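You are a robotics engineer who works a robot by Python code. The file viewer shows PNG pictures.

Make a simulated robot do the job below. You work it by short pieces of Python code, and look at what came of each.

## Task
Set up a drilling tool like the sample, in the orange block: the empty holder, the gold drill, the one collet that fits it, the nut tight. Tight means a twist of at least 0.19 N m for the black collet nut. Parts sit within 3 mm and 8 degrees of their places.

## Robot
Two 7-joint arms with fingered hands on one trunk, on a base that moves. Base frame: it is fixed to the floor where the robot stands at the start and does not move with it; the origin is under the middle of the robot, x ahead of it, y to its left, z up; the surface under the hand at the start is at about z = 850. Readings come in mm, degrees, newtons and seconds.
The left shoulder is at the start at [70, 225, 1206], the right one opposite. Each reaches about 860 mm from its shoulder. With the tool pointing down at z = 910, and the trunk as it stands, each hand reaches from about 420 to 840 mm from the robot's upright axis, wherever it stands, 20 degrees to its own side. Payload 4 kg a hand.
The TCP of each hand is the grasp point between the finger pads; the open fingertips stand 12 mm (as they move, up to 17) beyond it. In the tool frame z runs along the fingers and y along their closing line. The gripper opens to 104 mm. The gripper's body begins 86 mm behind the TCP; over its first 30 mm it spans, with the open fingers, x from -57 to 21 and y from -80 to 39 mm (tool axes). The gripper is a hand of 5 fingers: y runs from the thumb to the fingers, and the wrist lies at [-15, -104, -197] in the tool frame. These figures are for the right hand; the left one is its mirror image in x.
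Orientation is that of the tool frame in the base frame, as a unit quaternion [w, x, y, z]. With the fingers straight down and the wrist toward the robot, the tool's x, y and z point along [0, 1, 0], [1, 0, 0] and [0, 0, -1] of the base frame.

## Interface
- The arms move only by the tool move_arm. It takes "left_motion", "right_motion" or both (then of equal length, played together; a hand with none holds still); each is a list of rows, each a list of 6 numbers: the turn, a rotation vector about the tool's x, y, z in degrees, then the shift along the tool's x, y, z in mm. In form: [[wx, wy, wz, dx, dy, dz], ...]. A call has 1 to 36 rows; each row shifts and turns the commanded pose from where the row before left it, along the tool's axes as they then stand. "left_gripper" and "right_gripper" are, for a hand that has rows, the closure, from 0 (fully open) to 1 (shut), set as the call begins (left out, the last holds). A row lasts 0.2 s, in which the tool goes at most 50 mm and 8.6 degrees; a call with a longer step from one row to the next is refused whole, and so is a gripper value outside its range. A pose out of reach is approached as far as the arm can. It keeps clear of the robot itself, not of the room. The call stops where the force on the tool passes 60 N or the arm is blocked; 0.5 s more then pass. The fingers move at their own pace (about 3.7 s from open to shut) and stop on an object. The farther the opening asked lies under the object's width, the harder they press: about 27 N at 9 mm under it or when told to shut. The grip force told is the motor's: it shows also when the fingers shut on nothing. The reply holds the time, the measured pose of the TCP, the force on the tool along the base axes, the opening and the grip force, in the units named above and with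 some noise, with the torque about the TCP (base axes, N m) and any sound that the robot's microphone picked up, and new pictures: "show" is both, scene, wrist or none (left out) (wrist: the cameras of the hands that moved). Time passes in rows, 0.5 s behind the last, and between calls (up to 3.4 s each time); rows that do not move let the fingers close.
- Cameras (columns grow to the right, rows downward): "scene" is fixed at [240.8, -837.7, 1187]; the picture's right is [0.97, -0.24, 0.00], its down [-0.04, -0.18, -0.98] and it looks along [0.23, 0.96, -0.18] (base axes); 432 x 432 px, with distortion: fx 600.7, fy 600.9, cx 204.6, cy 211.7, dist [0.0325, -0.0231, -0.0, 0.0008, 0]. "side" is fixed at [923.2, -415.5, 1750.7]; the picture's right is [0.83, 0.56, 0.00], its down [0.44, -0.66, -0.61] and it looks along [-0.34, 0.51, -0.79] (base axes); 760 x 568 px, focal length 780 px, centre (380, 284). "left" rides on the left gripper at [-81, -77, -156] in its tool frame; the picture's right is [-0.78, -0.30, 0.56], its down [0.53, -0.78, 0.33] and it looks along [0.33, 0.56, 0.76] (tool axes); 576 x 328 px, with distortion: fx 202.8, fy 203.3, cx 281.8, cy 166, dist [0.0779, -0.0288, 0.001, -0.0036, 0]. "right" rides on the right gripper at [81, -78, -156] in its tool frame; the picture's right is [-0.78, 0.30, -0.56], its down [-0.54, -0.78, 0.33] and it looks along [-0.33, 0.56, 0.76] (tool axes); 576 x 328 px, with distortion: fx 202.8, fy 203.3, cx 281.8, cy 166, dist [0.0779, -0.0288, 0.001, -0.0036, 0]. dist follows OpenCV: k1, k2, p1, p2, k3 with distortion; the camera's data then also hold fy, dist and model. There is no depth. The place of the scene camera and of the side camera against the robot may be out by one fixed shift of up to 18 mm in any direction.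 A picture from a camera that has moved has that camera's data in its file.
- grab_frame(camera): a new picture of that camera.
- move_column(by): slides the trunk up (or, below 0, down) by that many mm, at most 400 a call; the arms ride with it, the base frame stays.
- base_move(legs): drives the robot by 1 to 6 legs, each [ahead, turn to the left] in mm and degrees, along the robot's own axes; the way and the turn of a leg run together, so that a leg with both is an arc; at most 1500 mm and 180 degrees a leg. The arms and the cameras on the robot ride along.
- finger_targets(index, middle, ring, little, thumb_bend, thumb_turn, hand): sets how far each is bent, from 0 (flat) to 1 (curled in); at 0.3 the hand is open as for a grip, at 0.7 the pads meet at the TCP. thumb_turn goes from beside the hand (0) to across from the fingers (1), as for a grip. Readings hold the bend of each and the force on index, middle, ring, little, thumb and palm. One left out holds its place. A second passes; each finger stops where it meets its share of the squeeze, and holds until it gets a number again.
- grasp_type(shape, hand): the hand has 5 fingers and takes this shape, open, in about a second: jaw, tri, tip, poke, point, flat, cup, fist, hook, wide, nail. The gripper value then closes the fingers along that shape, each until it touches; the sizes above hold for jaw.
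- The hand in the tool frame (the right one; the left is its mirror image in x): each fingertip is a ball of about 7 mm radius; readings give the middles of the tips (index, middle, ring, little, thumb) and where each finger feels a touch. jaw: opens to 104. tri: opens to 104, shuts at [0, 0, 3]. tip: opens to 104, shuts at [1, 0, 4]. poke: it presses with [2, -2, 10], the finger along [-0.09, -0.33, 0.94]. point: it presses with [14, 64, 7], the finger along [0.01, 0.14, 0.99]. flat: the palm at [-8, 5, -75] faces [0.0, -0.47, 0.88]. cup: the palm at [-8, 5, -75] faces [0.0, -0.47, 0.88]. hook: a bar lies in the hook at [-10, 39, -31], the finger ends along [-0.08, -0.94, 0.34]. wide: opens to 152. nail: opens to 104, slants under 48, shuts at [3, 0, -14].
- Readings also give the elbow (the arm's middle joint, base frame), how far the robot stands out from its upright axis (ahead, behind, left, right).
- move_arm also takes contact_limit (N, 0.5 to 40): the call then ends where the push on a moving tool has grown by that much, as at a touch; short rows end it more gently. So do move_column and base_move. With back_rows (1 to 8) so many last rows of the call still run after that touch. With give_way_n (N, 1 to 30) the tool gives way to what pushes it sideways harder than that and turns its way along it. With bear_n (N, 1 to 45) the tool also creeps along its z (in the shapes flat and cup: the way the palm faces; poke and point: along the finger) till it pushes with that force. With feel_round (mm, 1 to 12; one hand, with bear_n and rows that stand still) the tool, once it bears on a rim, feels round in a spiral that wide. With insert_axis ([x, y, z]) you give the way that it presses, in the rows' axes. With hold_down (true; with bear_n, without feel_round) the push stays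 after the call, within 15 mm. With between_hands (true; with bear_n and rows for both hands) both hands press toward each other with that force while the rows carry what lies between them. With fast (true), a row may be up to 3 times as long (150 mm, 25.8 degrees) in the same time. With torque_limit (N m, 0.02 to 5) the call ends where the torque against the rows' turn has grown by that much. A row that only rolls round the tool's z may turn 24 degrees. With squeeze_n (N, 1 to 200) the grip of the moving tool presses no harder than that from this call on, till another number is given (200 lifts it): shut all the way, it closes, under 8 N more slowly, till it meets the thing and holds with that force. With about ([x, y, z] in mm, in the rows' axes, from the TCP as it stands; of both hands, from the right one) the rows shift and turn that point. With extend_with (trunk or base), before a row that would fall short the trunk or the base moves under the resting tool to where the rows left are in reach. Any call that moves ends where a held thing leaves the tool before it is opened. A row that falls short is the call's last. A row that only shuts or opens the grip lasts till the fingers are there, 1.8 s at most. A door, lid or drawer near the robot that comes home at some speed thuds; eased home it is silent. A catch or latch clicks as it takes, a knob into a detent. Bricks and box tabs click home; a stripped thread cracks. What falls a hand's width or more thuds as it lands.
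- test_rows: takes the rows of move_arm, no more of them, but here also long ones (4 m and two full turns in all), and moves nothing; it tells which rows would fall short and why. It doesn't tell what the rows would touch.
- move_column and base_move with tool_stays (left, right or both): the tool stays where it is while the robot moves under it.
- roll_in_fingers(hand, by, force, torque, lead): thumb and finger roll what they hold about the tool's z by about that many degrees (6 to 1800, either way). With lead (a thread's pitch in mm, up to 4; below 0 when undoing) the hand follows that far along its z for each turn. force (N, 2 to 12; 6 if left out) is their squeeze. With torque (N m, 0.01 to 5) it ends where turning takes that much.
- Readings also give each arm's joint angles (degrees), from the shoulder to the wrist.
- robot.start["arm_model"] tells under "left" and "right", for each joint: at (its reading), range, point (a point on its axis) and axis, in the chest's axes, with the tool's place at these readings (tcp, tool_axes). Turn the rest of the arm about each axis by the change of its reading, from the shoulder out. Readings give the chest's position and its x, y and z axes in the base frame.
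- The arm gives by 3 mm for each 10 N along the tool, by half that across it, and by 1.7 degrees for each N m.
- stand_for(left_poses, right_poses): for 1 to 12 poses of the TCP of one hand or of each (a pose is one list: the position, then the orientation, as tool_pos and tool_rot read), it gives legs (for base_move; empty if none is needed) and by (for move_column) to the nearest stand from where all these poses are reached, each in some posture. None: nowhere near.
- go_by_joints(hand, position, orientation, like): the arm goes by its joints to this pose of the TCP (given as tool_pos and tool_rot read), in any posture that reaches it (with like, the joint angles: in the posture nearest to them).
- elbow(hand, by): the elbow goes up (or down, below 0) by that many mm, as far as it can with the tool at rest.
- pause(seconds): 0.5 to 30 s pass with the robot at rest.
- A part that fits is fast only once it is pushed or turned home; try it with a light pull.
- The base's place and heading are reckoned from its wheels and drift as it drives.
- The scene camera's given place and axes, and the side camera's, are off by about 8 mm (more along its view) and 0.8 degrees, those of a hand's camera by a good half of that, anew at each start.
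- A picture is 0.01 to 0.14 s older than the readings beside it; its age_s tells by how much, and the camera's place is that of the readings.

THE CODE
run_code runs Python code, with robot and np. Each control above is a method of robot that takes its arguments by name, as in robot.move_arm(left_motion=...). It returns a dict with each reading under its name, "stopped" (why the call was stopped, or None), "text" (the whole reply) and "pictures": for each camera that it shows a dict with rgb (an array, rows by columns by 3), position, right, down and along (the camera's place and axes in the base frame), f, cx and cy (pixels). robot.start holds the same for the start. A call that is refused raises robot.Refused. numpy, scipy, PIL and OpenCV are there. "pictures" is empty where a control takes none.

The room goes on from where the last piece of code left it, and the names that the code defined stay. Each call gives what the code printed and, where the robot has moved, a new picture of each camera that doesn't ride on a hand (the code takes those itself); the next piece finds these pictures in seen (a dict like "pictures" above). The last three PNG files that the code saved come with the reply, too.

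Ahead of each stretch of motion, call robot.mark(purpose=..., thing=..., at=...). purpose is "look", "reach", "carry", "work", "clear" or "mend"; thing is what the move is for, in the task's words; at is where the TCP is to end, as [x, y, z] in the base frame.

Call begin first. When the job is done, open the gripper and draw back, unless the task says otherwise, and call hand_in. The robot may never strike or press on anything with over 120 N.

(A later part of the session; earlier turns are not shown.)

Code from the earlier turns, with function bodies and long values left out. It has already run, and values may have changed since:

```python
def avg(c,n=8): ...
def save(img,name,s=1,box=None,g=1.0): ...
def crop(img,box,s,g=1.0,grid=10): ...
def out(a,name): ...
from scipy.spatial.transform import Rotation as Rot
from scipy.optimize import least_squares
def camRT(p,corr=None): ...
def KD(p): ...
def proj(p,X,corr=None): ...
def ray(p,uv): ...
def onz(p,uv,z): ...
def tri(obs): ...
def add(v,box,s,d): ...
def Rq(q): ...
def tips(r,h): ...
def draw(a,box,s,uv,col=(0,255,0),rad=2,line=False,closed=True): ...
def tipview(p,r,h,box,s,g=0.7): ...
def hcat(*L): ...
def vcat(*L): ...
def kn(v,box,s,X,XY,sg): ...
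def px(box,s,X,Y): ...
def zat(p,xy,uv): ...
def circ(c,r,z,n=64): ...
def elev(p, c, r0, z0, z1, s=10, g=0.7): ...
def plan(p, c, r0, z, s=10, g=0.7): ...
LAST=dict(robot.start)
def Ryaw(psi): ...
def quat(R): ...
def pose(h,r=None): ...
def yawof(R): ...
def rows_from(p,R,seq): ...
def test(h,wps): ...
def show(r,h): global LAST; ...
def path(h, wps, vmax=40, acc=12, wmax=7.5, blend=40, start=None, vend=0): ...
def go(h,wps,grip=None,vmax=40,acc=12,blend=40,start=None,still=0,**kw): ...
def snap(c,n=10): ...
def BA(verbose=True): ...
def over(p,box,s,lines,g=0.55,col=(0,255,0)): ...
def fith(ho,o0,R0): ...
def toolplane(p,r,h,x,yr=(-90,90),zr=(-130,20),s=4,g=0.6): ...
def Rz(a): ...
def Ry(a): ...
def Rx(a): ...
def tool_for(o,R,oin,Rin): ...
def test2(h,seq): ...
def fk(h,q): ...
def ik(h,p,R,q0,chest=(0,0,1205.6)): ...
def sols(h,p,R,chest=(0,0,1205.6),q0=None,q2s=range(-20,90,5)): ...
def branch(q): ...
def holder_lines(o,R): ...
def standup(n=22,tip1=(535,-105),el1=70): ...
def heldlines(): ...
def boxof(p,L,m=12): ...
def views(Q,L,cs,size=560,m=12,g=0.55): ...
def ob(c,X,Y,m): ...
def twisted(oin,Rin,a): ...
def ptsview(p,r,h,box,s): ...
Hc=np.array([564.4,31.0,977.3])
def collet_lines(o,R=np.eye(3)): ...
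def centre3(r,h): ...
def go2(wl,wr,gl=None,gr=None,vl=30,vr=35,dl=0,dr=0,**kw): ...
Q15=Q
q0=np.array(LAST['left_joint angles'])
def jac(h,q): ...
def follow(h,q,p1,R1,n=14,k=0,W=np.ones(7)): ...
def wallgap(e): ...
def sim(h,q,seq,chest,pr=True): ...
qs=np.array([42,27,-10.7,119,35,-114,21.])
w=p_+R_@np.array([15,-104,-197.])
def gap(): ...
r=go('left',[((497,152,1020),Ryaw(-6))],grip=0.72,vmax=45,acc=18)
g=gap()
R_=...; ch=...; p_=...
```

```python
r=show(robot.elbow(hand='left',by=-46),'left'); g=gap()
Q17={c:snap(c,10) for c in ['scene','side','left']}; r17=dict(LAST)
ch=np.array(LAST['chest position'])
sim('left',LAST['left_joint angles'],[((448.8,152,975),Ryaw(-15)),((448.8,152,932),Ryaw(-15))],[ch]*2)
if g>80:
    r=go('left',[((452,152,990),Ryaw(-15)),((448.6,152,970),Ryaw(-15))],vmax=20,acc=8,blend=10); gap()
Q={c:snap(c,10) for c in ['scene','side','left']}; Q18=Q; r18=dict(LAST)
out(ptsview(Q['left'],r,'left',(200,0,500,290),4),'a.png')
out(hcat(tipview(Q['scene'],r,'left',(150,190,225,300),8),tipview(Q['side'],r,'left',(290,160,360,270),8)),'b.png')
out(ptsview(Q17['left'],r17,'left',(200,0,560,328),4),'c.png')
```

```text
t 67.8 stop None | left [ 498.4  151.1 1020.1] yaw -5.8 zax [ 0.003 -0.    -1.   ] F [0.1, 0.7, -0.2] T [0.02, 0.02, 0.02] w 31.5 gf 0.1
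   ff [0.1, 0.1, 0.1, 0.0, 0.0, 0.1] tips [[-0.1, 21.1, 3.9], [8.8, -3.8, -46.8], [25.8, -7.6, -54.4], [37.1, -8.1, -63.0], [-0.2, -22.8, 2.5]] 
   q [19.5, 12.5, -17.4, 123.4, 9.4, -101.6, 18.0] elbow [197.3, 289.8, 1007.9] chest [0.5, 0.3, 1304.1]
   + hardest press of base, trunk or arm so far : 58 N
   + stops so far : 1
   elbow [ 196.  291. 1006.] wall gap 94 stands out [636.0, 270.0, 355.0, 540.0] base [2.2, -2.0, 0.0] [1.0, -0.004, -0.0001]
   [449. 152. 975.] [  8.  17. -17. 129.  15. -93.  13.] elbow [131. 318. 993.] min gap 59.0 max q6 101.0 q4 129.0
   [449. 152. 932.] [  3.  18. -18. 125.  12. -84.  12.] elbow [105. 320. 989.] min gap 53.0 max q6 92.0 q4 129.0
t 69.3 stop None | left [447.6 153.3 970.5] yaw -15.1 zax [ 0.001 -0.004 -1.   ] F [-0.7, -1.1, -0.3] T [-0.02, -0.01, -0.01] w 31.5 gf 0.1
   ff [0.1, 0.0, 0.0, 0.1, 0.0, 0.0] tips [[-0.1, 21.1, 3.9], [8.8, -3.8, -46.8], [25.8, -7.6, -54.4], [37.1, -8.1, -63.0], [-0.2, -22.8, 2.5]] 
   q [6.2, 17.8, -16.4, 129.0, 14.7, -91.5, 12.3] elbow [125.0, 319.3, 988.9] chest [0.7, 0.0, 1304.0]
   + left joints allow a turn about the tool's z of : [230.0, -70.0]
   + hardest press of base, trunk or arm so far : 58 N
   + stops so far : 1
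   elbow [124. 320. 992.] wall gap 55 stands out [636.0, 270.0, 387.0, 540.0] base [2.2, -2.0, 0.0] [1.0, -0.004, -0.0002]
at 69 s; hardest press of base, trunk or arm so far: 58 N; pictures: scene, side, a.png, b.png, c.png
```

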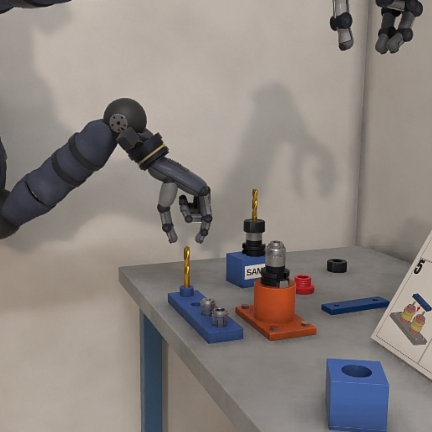

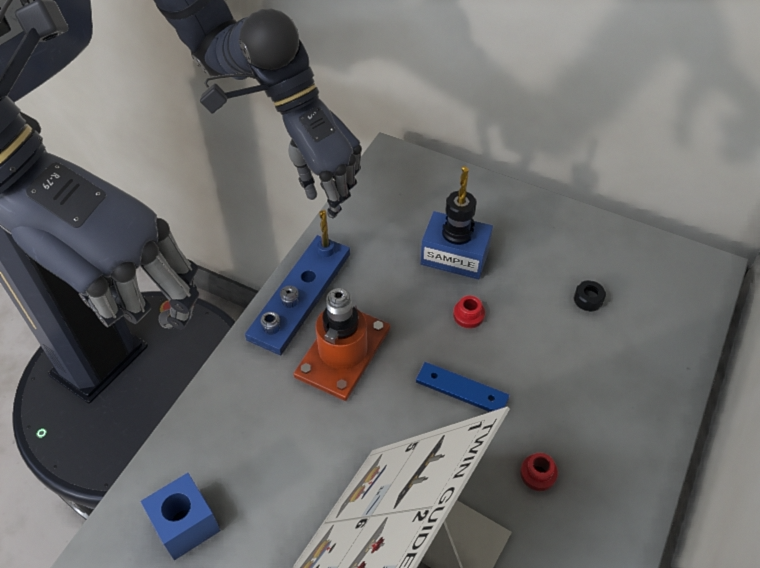

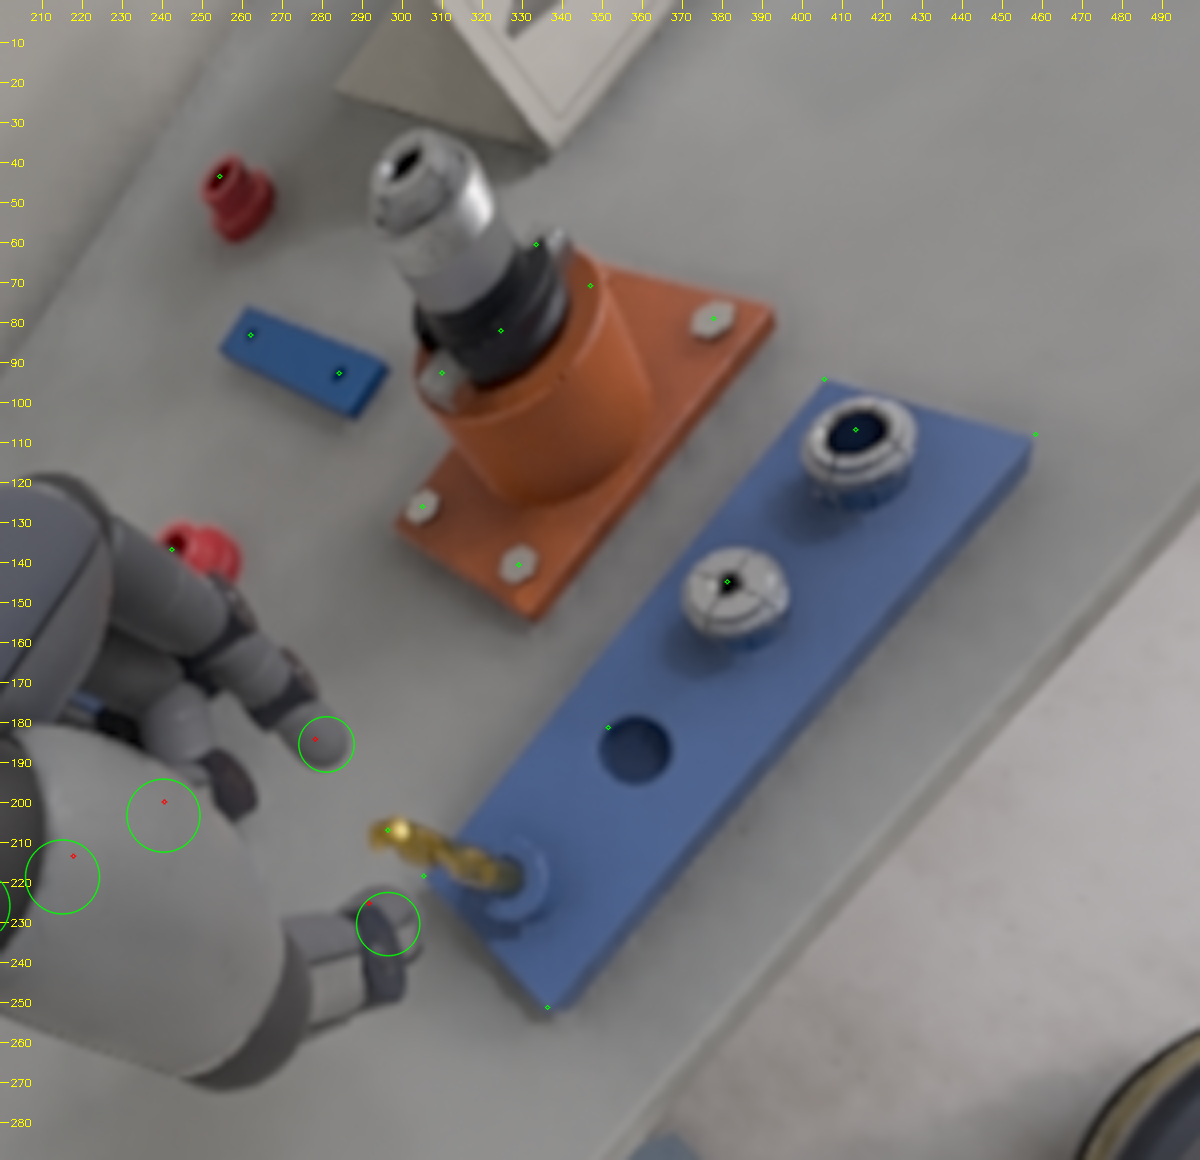

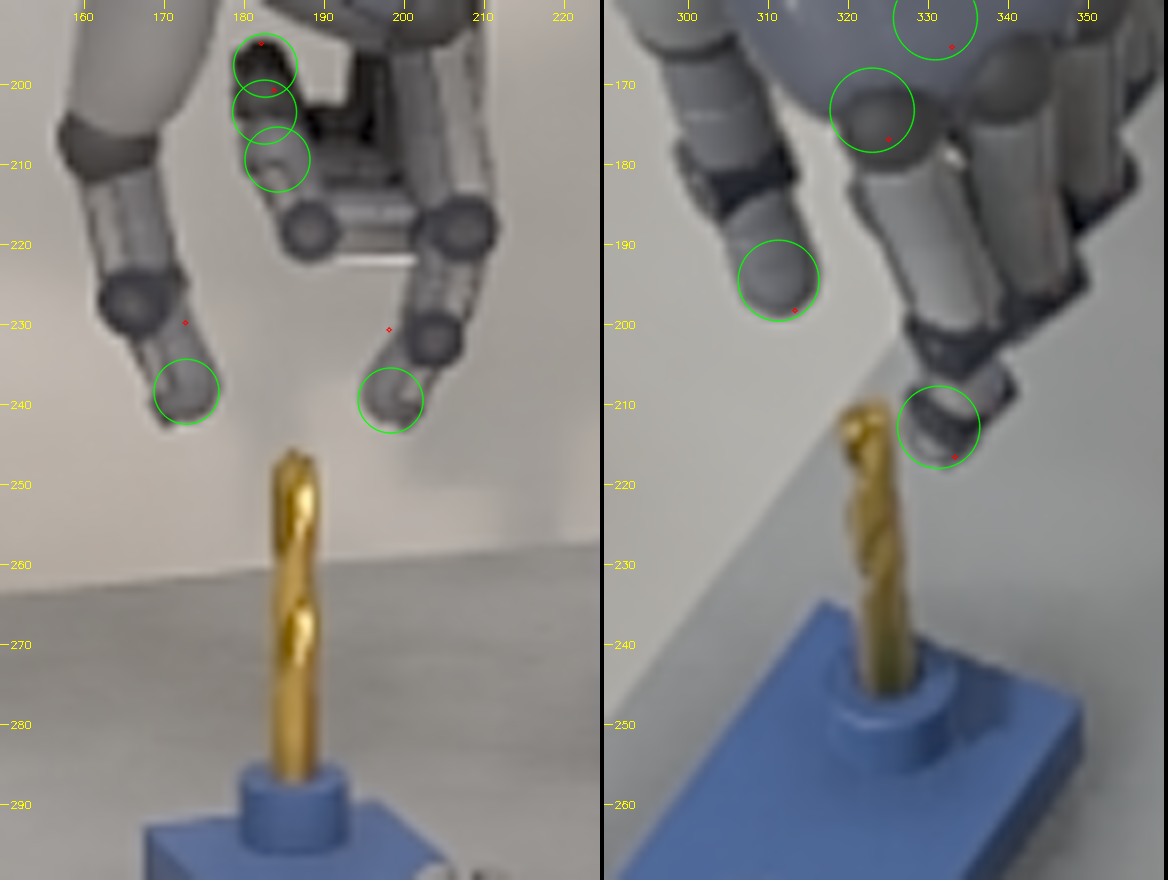

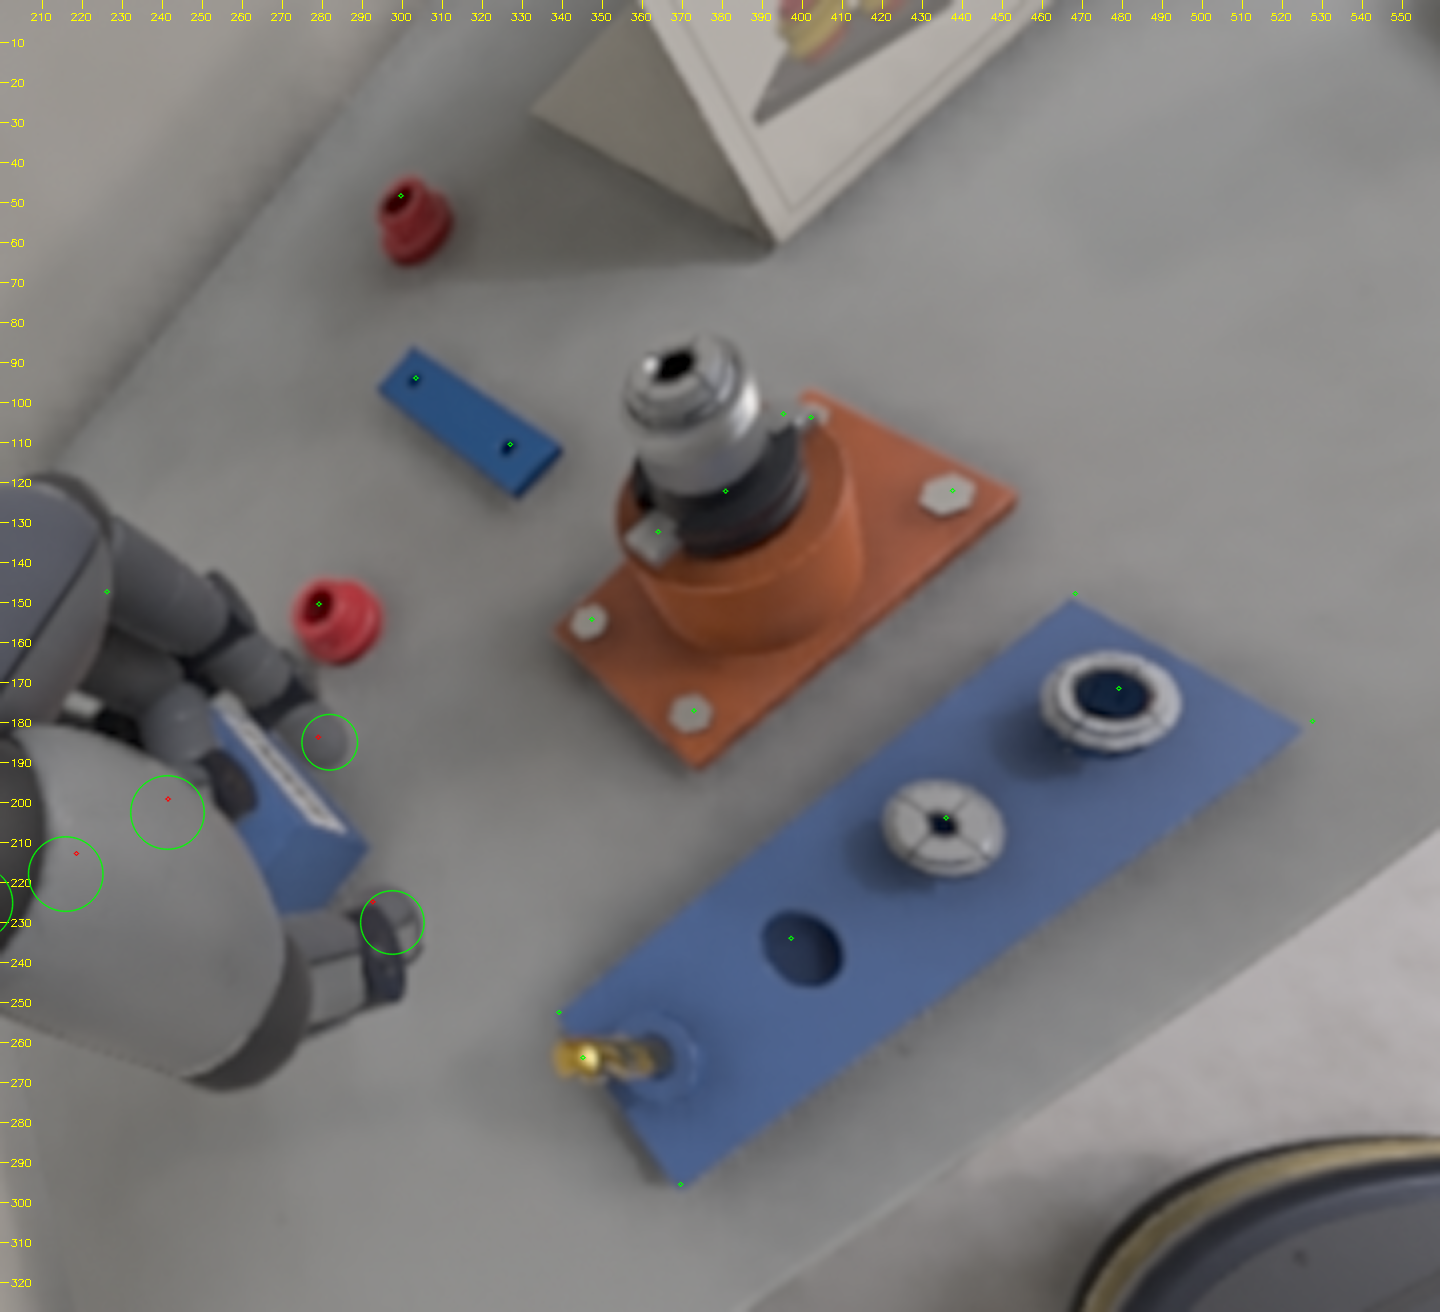

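```python
b1,b2=(150,190),(290,160)
th=tri([(Q['scene'],px(b1,8,185,391)),(Q['side'],px(b2,8,175,279))]); ix_=tri([(Q['scene'],px(b1,8,388,399)),(Q['side'],px(b2,8,335,427))])
print('tips seen',th,ix_,'read',tips(r18,'left')[[4,0]])
def plane_of(p,u1,u2):
    t,d1=ray(p,u1);_,d2=ray(p,u2);n=np.cross(d1,d2);n/=np.linalg.norm(n);return n,n@t
def axis_at(pl,z):
    A=np.array([n[:2] for n,_ in pl]);b=np.array([d-n[2]*z for n,d in pl]);x=np.linalg.lstsq(A,b,rcond=None)[0];return x,(A@x-b).round(2)
pl=[plane_of(Q['scene'],px(b1,8,295,480),px(b1,8,296,760)),plane_of(Q['side'],px(b2,8,262,430),px(b2,8,285,680)),plane_of(Q['left'],px((200,0),4,390,832),px((200,0),4,505,877))]
for z in(885,932,950): print(z,axis_at(pl,z),axis_at(pl[:2],z))
Cc=tri([(Q['left'],px((200,0),4,405,163)),(Q17['left'],px((200,0),4,675,364)),(Q15['left'],px((150,0),3,962,186)),(Q15['scene'],proj(Q15['scene'],np.r_[Hc[:2]+[0.5,0],984.8])),(Q15['side'],proj(Q15['side'],np.r_[Hc[:2]+[1.2,-1.5],986.5]))]); print('collet mouth',Cc)
```

```text
tips seen [425.42182256 159.39991457 967.91322577] [467.77517252 147.94913255 966.6306203 ] read [[425.53868904 159.04085041 967.9561456 ]
 [467.94729643 147.68468491 966.64179261]]
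885 (array([448.31987414, 153.06583285]), array([ 0.46, -0.36, -0.37])) (array([448.60365489, 152.17967371]), array([0., 0.]))
932 (array([448.14641144, 152.55225135]), array([ 0.17, -0.13, -0.13])) (array([448.24787564, 152.23541016]), array([0., 0.]))
950 (array([448.07997891, 152.35556057]), array([ 0.05, -0.04, -0.04])) (array([448.11161976, 152.25675604]), array([-0.,  0.]))
collet mouth [564.81823412  30.72920062 984.78693582]
at 69 s; hardest press of base, trunk or arm so far: 58 N; pictures: none, as the robot has not moved
```

```python
Dx=np.array([448.2,152.4])
p_,R_=pose('left')
r=go('left',[(p_+[1.6,-1.3,-35],R_)],grip=0.8,vmax=10,acc=5); gap()
p_,R_=pose('left'); off=R_.T@(np.r_[Dx,p_[2]-3]-p_); print('drill in tool',off)
if abs(off[0])<1.0:
    r=show(robot.move_arm(left_motion=[[0]*6]*2,left_gripper=1.0,squeeze_n=7),'left')
Q={c:snap(c,10) for c in ['scene','side','left']}; Q19=Q; r19=dict(LAST)
out(hcat(tipview(Q['scene'],r,'left',(150,200,225,300),7),tipview(Q['side'],r,'left',(290,170,360,270),7),tipview(Q['left'],r,'left',(245,165,335,255),7)),'a.png')
```

```text
t 70.8 stop None | left [446.9 151.8 935.4] yaw -15.1 zax [-0.    -0.003 -1.   ] F [0.3, -0.2, -0.1] T [0.01, 0.05, 0.0] w 20.6 gf 0.2
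   ff [0.0, 0.0, 0.0, 0.0, 0.0, 0.1] tips [[0.5, 16.5, 4.6], [8.8, -3.8, -46.8], [25.8, -7.6, -54.4], [36.1, -7.6, -62.6], [-0.1, -18.3, 3.1]] 
   q [2.7, 17.9, -17.4, 125.1, 12.9, -84.4, 11.7] elbow [106.4, 320.9, 990.5] chest [0.5, 0.1, 1304.0]
   + left joints allow a turn about the tool's z of : [230.0, -60.0]
   + hardest press of base, trunk or arm so far : 58 N
   + stops so far : 1
   elbow [104. 321. 990.] wall gap 52 stands out [635.0, 270.0, 388.0, 540.0] base [2.2, -2.0, 0.0] [1.0, -0.0039, 0.0]
drill in tool [0.92662228 1.09746666 2.99782222]
t 72.4 stop None | left [447.  151.8 935.3] yaw -15.1 zax [ 0.001 -0.004 -1.   ] F [-0.7, 0.2, -0.2] T [-0.03, -0.03, 0.0] w 7.9 gf 7.1
   ff [5.6, 0.0, 0.0, 0.0, 5.6, 0.0] tips [[-2.4, 9.0, 4.5], [7.5, -2.6, -52.7], [24.1, -6.6, -61.0], [36.1, -7.7, -67.0], [0.3, -10.6, 1.0]] 
   q [2.7, 17.9, -17.4, 125.1, 12.9, -84.4, 11.7] elbow [106.4, 320.9, 990.5] chest [0.6, 0.1, 1304.0]
   + left_mean force : [0.11, -0.2, 0.47]
   + left_touch : [[-0.6, 4.6, 4.3], None, None, None, [1.6, -6.3, 3.0]]
   + right_mean force : [0.12, 0.24, 0.07]
   + left joints allow a turn about the tool's z of : [230.0, -60.0]
   + hardest press of base, trunk or arm so far : 58 N
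   + stops so far : 1
at 72 s; hardest press of base, trunk or arm so far: 58 N; pictures: scene, side, a.png
```

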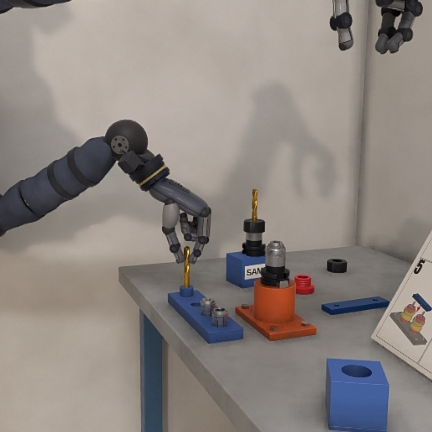

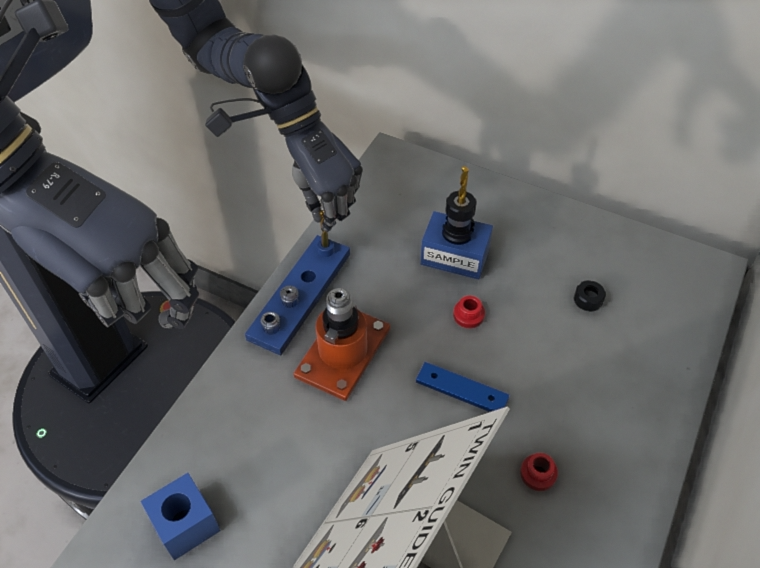

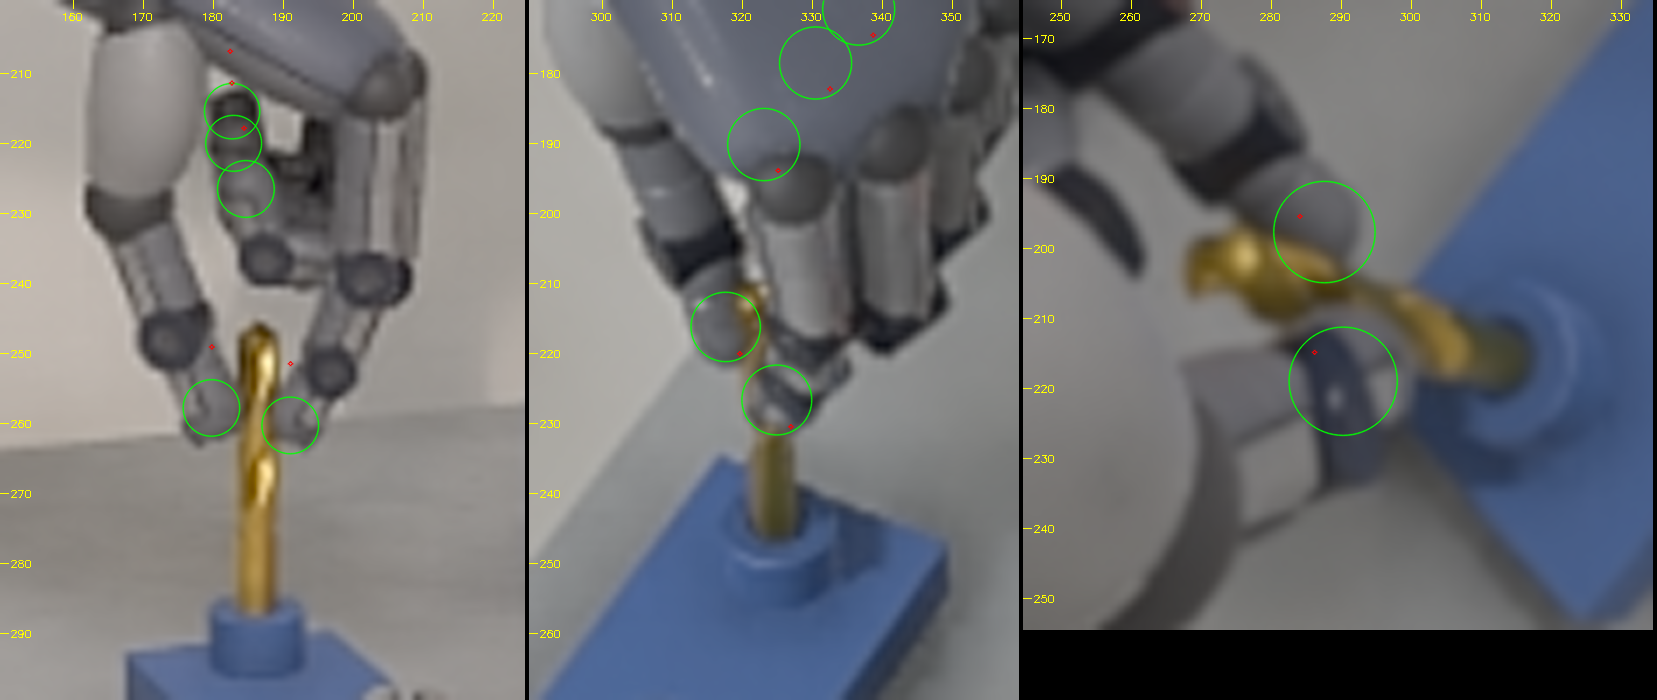

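```python
robot.mark(purpose='mend',thing='the gold drill',at=[448.5,153.7,935.])
r=show(robot.move_arm(left_motion=[[0]*6,[0,0,0,1.1,0.6,0],[0,0,0,1.1,0.6,0]],left_gripper=0.85),'left')
r=show(robot.move_arm(left_motion=[[0]*6]*2,left_gripper=1.0,squeeze_n=7),'left')
Q={c:snap(c,10) for c in ['scene','side','left']}; Q19=Q; r19=dict(LAST)
out(hcat(tipview(Q['scene'],r,'left',(150,200,225,300),7),tipview(Q['side'],r,'left',(290,170,360,270),7),tipview(Q['left'],r,'left',(245,165,335,255),7)),'a.png')
ch=np.array(LAST['chest position'])
q=sim('left',LAST['left_joint angles'],[((448.8,153,990),Ryaw(-15)),((530,65,1078),Ryaw(-15)),((564,31,1075),Ryaw(-15))],[ch]*3)
q=sim('left',LAST['left_joint angles'],[((448.8,153,990),Ryaw(-15)),((530,65,1078),Ryaw(-28)),((564,31,1075),Ryaw(-32))],[ch]*3)
```

```text
t 73.9 stop None | left [451.1 153.3 935.1] yaw -15.1 zax [-0.    -0.003 -1.   ] F [-0.4, 0.7, 0.1] T [-0.01, 0.0, 0.0] w 17.3 gf 0.1
   ff [0.0, 0.1, 0.0, 0.0, 0.0, 0.1] tips [[-0.1, 15.3, 4.0], [7.9, -3.1, -47.3], [25.1, -6.7, -55.8], [37.4, -8.8, -62.5], [-0.4, -16.5, 2.7]] 
   q [3.1, 18.0, -17.2, 124.7, 13.2, -84.2, 11.5] elbow [109.6, 320.3, 990.6] chest [0.6, 0.1, 1304.0]
   + left joints allow a turn about the tool's z of : [230.0, -60.0]
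   + hardest press of base, trunk or arm so far : 58 N
   + stops so far : 1
t 75.4 stop None | left [451.  153.3 935.3] yaw -15.1 zax [ 0.001 -0.004 -1.   ] F [-0.4, 0.3, -0.4] T [0.01, 0.0, -0.02] w 6.1 gf 7.3
   ff [5.5, 0.1, 0.0, 0.0, 5.5, 0.0] tips [[-1.8, 9.0, 4.6], [7.8, -3.1, -52.4], [25.8, -7.5, -61.3], [36.1, -7.7, -67.2], [-0.5, -10.9, 2.7]] 
   q [3.1, 18.0, -17.2, 124.7, 13.2, -84.2, 11.5] elbow [108.7, 319.7, 986.9] chest [0.5, 0.1, 1304.1]
   + left_mean force : [-0.01, 0.15, 0.24]
   + left_touch : [[-2.5, 4.6, 3.8], None, None, None, [-1.7, -5.6, 3.0]]
   + right_mean force : [0.01, 0.09, 0.17]
   + left joints allow a turn about the tool's z of : [230.0, -60.0]
   + hardest press of base, trunk or arm so far : 58 N
   + stops so far : 1
   [449. 153. 990.] [  9.  17. -17. 130.  16. -96.  13.] elbow [141. 317. 995.] min gap 52.0 max q6 96.0 q4 130.0
   [ 530   65 1078] [  35.    3.  -25.  114.   11. -107.   17.] elbow [ 272.  236. 1043.] min gap 68.0 max q6 107.0 q4 129.0
   [ 564   31 1075] [  39.   -1.  -27.  104.    9. -102.   18.] elbow [ 291.  213. 1058.] min gap 160.0 max q6 107.0 q4 113.0
   [449. 153. 990.] [  9.  17. -17. 130.  16. -96.  13.] elbow [141. 317. 995.] min gap 52.0 max q6 96.0 q4 130.0
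   [ 530   65 1078] [  35.    6.  -23.  113.   22. -104.    7.] elbow [ 276.  253. 1047.] min gap 66.0 max q6 104.0 q4 129.0
   [ 564   31 1075] [ 40.   3. -25. 102.  23. -99.   4.] elbow [ 297.  233. 1063.] min gap 143.0 max q6 104.0 q4 112.0
at 75 s; hardest press of base, trunk or arm so far: 58 N; pictures: scene, side, a.png
```

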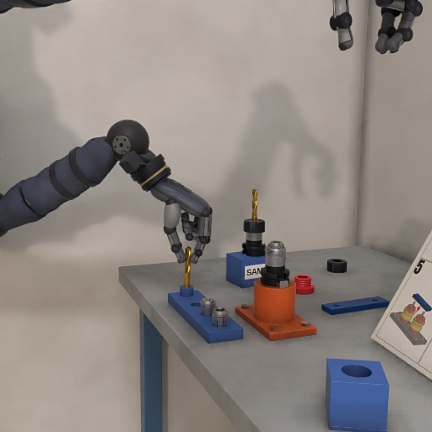

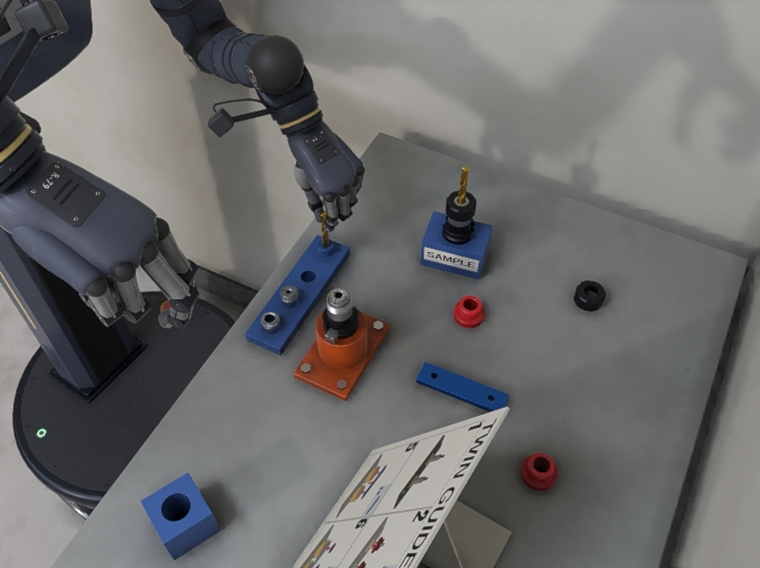

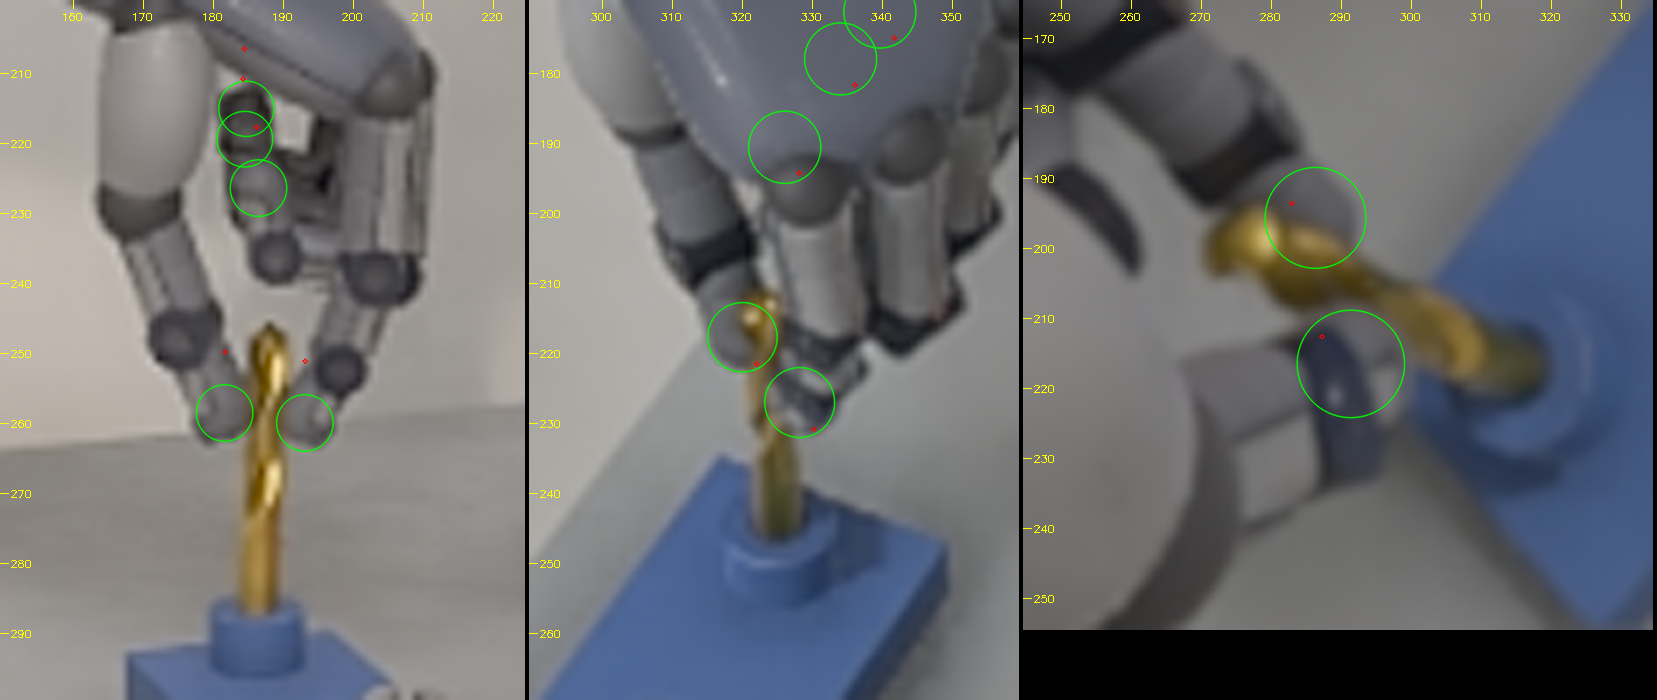

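```python
p_,R_=pose('left')
robot.mark(purpose='carry',thing='the gold drill',at=[566.,32.,1030.])
r=go('left',[(p_+[0,0,62],R_),((530,68,1080),Ryaw(-27)),((566,32,1078),Ryaw(-30))],vmax=22,acc=5,blend=22); gap()
Q={c:snap(c,10) for c in ['scene','side','left','right']}; Q20=Q; r20=dict(LAST)
def drill_lines(top,bot):
    return [circ(top,4.5,top[2]),circ(bot,4.5,bot[2]),np.array([top,bot])]
p_,R_=pose('left')
BX=views(Q,drill_lines(p_+R_@[-1.5,-1,-20],p_+R_@[-1.5,-1,80])+[circ(Cc,4.7,Cc[2])],['scene','side','left','right'],760,m=12)
```

```text
t 79.1 stop None | left [ 568.1   30.2 1077. ] yaw -29.9 zax [ 0.  0. -1.] F [0.0, -0.2, -0.6] T [0.03, 0.03, -0.01] w 6.9 gf 6.8
   ff [5.7, 0.0, 0.1, 0.0, 5.6, 0.0] tips [[-1.8, 9.0, 4.6], [7.6, -2.3, -59.0], [25.3, -5.3, -64.3], [36.9, -4.5, -71.7], [0.4, -11.1, 1.9]] 
   q [46.6, 12.7, -36.7, 101.9, 31.9, -93.4, 17.1] elbow [317.0, 283.8, 1094.0] chest [1.4, 0.0, 1305.9]
   + left_touch : [[-1.6, 3.6, 3.9], None, None, None, [-1.5, -5.2, 3.6]]
   + left joints allow a turn about the tool's z of : [140.0, -50.0]
   + hardest press of base, trunk or arm so far : 58 N
   + stops so far : 1
   elbow [ 318.  286. 1095.] wall gap 114 stands out [636.0, 270.0, 356.0, 540.0] base [2.2, -2.0, 0.0] [1.0, -0.0039, -0.0003]
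{'scene': ((260, 157, 294, 254), 7), 'side': ((318, 220, 354, 309), 8), 'left': ((256, 183, 345, 238), 8), 'right': ((58, 91, 103, 157), 11)} x offsets [   0  242  534 1250 1749]
at 79 s; hardest press of base, trunk or arm so far: 58 N; pictures: scene, side, a.png, b.png
```

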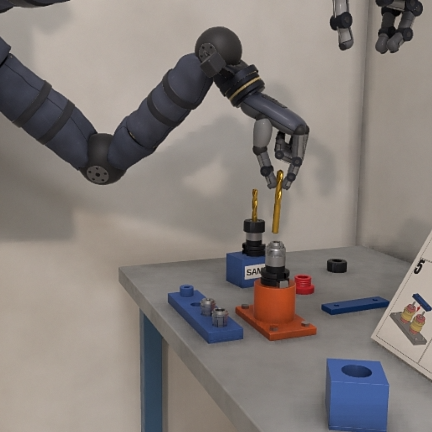

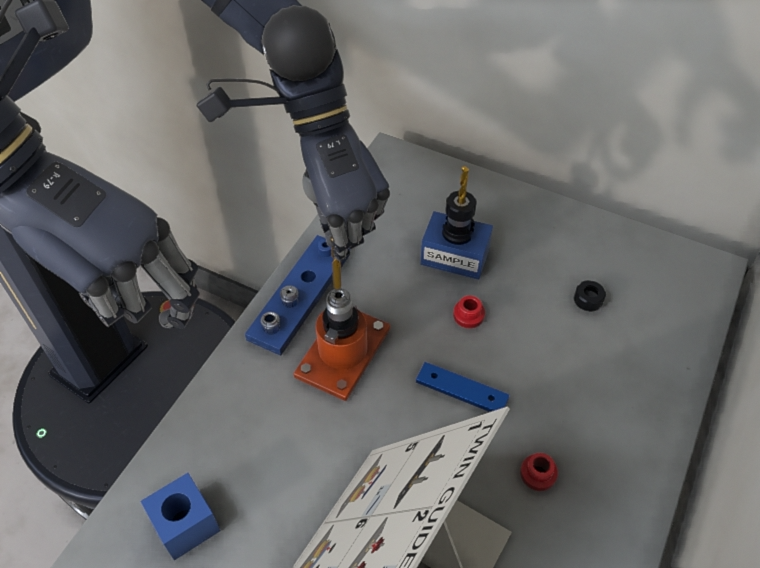

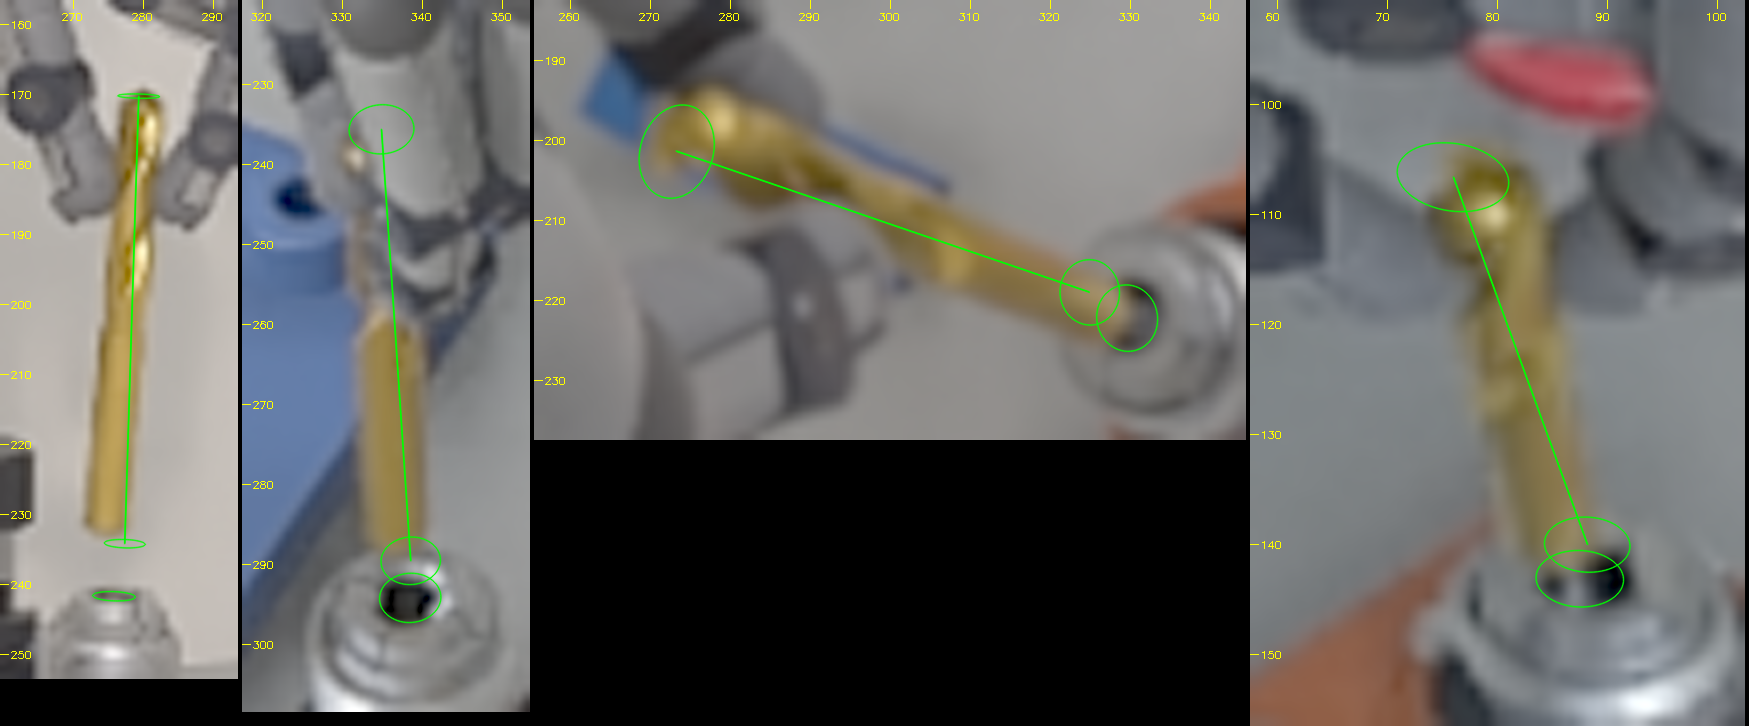

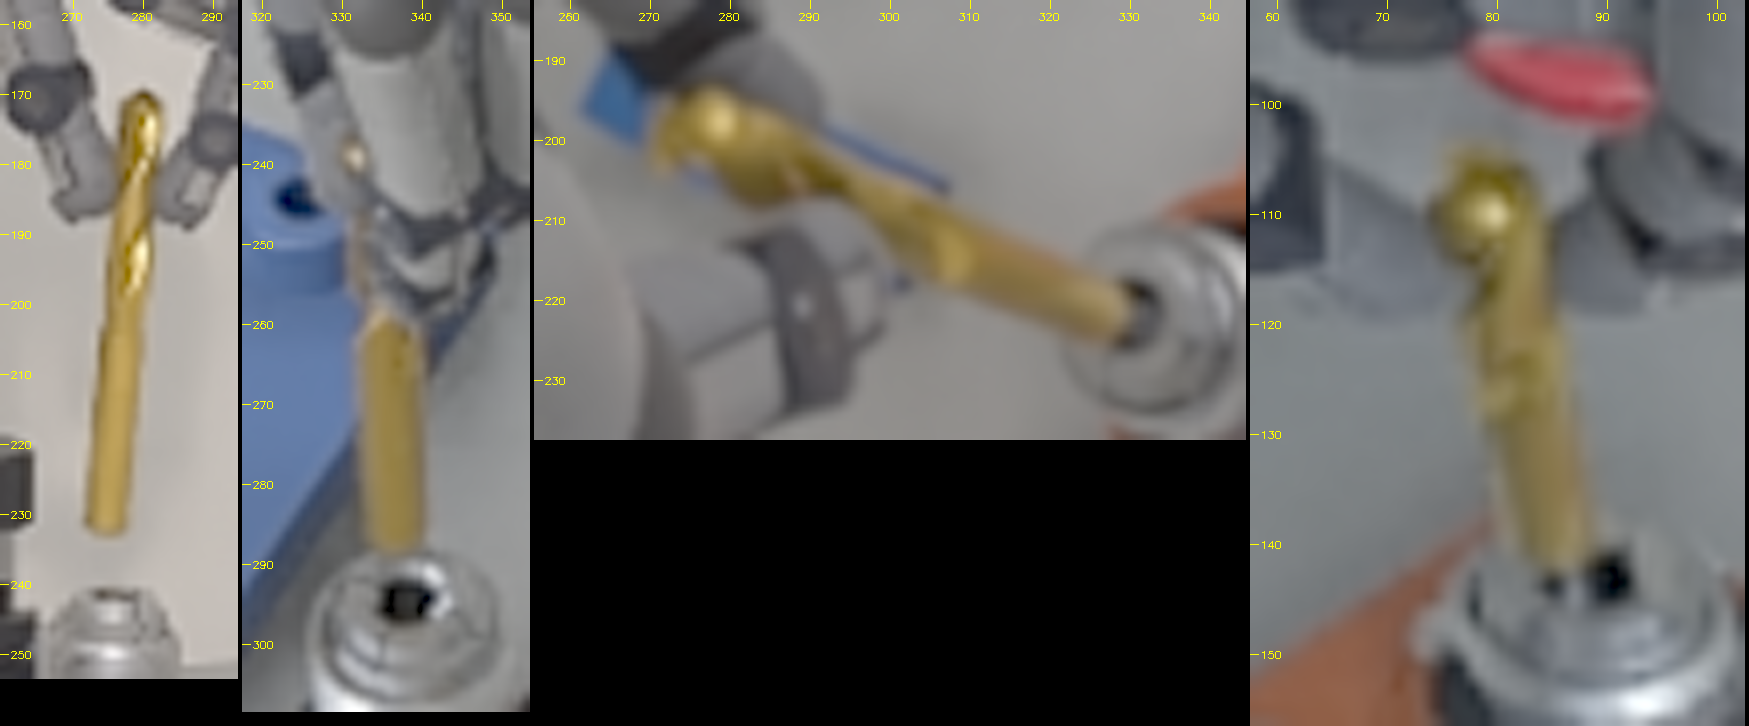

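```python
from scipy.ndimage import map_coordinates
def shiftcam(p,X,uv):
    p['vc']=np.zeros(6)
    def f(x):
        p['vc']=np.r_[0,0,0,x,0]; return proj(p,X)-uv
    s=least_squares(f,[0,0]); f(s.x); return s.x.round(1)
def P_(c,X,Y): return px(BX[c][0],BX[c][1],X,Y)
print([shiftcam(Q[c],Cc,P_(c,*xy)) for c,xy in dict(scene=(114.5,597),side=(167,599),left=(599,314),right=(337,575)).items()])
def gold_pts(p,u0,u1,n=14,hw=7):
    im=p['rgb'];y=((im[...,0]+im[...,1])/2-im[...,2]);d=(u1-u0)/np.linalg.norm(u1-u0);nn=np.array([-d[1],d[0]]);s=np.linspace(-hw,hw,57);o=[]
    for t in np.linspace(0,1,n):
        c=u0+(u1-u0)*t;w=map_coordinates(y,[c[1]+s*nn[1],c[0]+s*nn[0]],order=1);w=np.clip(w-(w.min()+0.4*(w.max()-w.min())),0,None);w=np.minimum(w,0.3*w.max());o.append(c+nn*(w@s)/w.sum())
    return np.array(o)
def fit_axis(Q,segs,z0,z1,x0):
    pts={c:gold_pts(Q[c],*s) for c,s in segs.items()}
    def f(x,det=False):
        r=[]
        for c,u in pts.items():
            a,b=proj(Q[c],np.array([[x[0],x[1],z0],[x[2],x[3],z1]]));d=(b-a)/np.linalg.norm(b-a);r.append((u-a)@np.array([-d[1],d[0]]))
        if det: print({c:(round(k.mean(),2),round(k.std(),2)) for c,k in zip(pts,r)})
        return np.concatenate(r)
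    s=least_squares(f,x0,loss='soft_l1',f_scale=0.3); f(s.x,True); return np.r_[s.x[:2],z0],np.r_[s.x[2:],z1]
segs=dict(scene=(P_('scene',142,115),P_('scene',106,520)),side=(P_('side',147,350),P_('side',152,525)),left=(P_('left',185,130),P_('left',555,306)),right=(P_('right',236,200),P_('right',293,490)))
bz=tri([(Q['scene'],P_('scene',105,531)),(Q['side'],P_('side',153,538)),(Q['left'],P_('left',567,313)),(Q['right'],P_('right',306,545))]);print('bottom',bz)
bot,top=fit_axis(Q,segs,bz[2],1095,[565,31,568,30]); print(bot,top,'lean',np.degrees((top-bot)[:2]/(top-bot)[2]),'to mouth',Cc-bot)
print(fit_axis(Q,{k:segs[k] for k in('scene','left')},bz[2],1095,[565,31,568,30]))
```

```text
[array([-0.2, -0.3]), array([ 0.1, -0.3]), array([-1. ,  0.5]), array([-1.1,  0.5])]
bottom [562.64099546  30.9319102  999.44481638]
{'scene': (np.float64(-0.24), np.float64(0.15)), 'side': (np.float64(0.49), np.float64(0.64)), 'left': (np.float64(0.11), np.float64(0.38)), 'right': (np.float64(0.07), np.float64(0.35))}
[562.97730116  31.70274399 999.44481638] [ 567.28483816   26.95085954 1095.        ] lean [ 2.58283937 -2.84927425] to mouth [  1.84093296  -0.97354337 -14.65788056]
{'scene': (np.float64(-0.01), np.float64(0.15)), 'left': (np.float64(-0.04), np.float64(0.38))}
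(array([562.54380045,  31.40386308, 999.44481638]), array([ 566.76832411,   26.77011442, 1095.        ]))
at 79 s; hardest press of base, trunk or arm so far: 58 N; pictures: none, as the robot has not moved
```

```python
def align(bot,top,target,h='left'):
    p_,R_=pose(h); d=(top-bot)/np.linalg.norm(top-bot); M=Rot.from_rotvec(np.cross(d,[0,0,1])).as_matrix()
    return target+M@(p_-bot),M@R_
bot=np.array([562.7,31.3,999.4]);top=np.array([567.0,26.7,1095])
pt,Rt=align(bot,top,Cc+[0,0,3.5])
r=go('left',[(pt,Rt)],vmax=6,acc=3); gap()
Q={c:snap(c,10) for c in ['scene','side','left','right']}; Q21=Q; r21=dict(LAST)
Q['scene']['vc']=Q20['scene']['vc'];Q['side']['vc']=Q20['side']['vc'];Q['right']['vc']=Q20['right']['vc']
BX=views(Q,drill_lines(Cc+[0,0,101],Cc+[0,0,3.5])+[circ(Cc,4.7,Cc[2]),circ(Cc,10,Cc[2])],['scene','side','left','right'],760,m=10)
```

```text
t 80.4 stop None | left [ 567.    35.2 1066.9] yaw -29.8 zax [ 0.043 -0.047 -0.998] F [0.1, 0.0, -1.2] T [-0.02, 0.0, 0.0] w 6.9 gf 7.3
   ff [5.9, 0.0, 0.0, 0.0, 5.7, 0.1] tips [[-1.8, 9.0, 4.6], [7.6, -2.3, -59.0], [25.3, -5.3, -64.3], [36.9, -4.5, -71.7], [0.4, -11.1, 1.9]] 
   q [42.6, 14.7, -35.6, 104.7, 31.2, -88.7, 16.8] elbow [304.7, 297.6, 1076.6] chest [1.3, -0.2, 1305.8]
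   + left_touch : [[-2.2, 4.3, 4.2], None, None, None, [-1.5, -6.5, 2.7]]
   + left joints allow a turn about the tool's z of : [180.0, -60.0]
   + hardest press of base, trunk or arm so far : 58 N
   + stops so far : 1
   elbow [ 301.  297. 1080.] wall gap 101 stands out [636.0, 270.0, 368.0, 540.0] base [2.2, -2.0, 0.0] [1.0, -0.004, -0.0002]
{'scene': ((259, 167, 292, 253), 8), 'side': ((320, 227, 356, 310), 9), 'left': ((259, 180, 344, 240), 8), 'right': ((61, 97, 106, 158), 12)} x offsets [   0  268  596 1280 1824]
at 80 s; hardest press of base, trunk or arm so far: 58 N; pictures: scene, side, a.png, b.png
```

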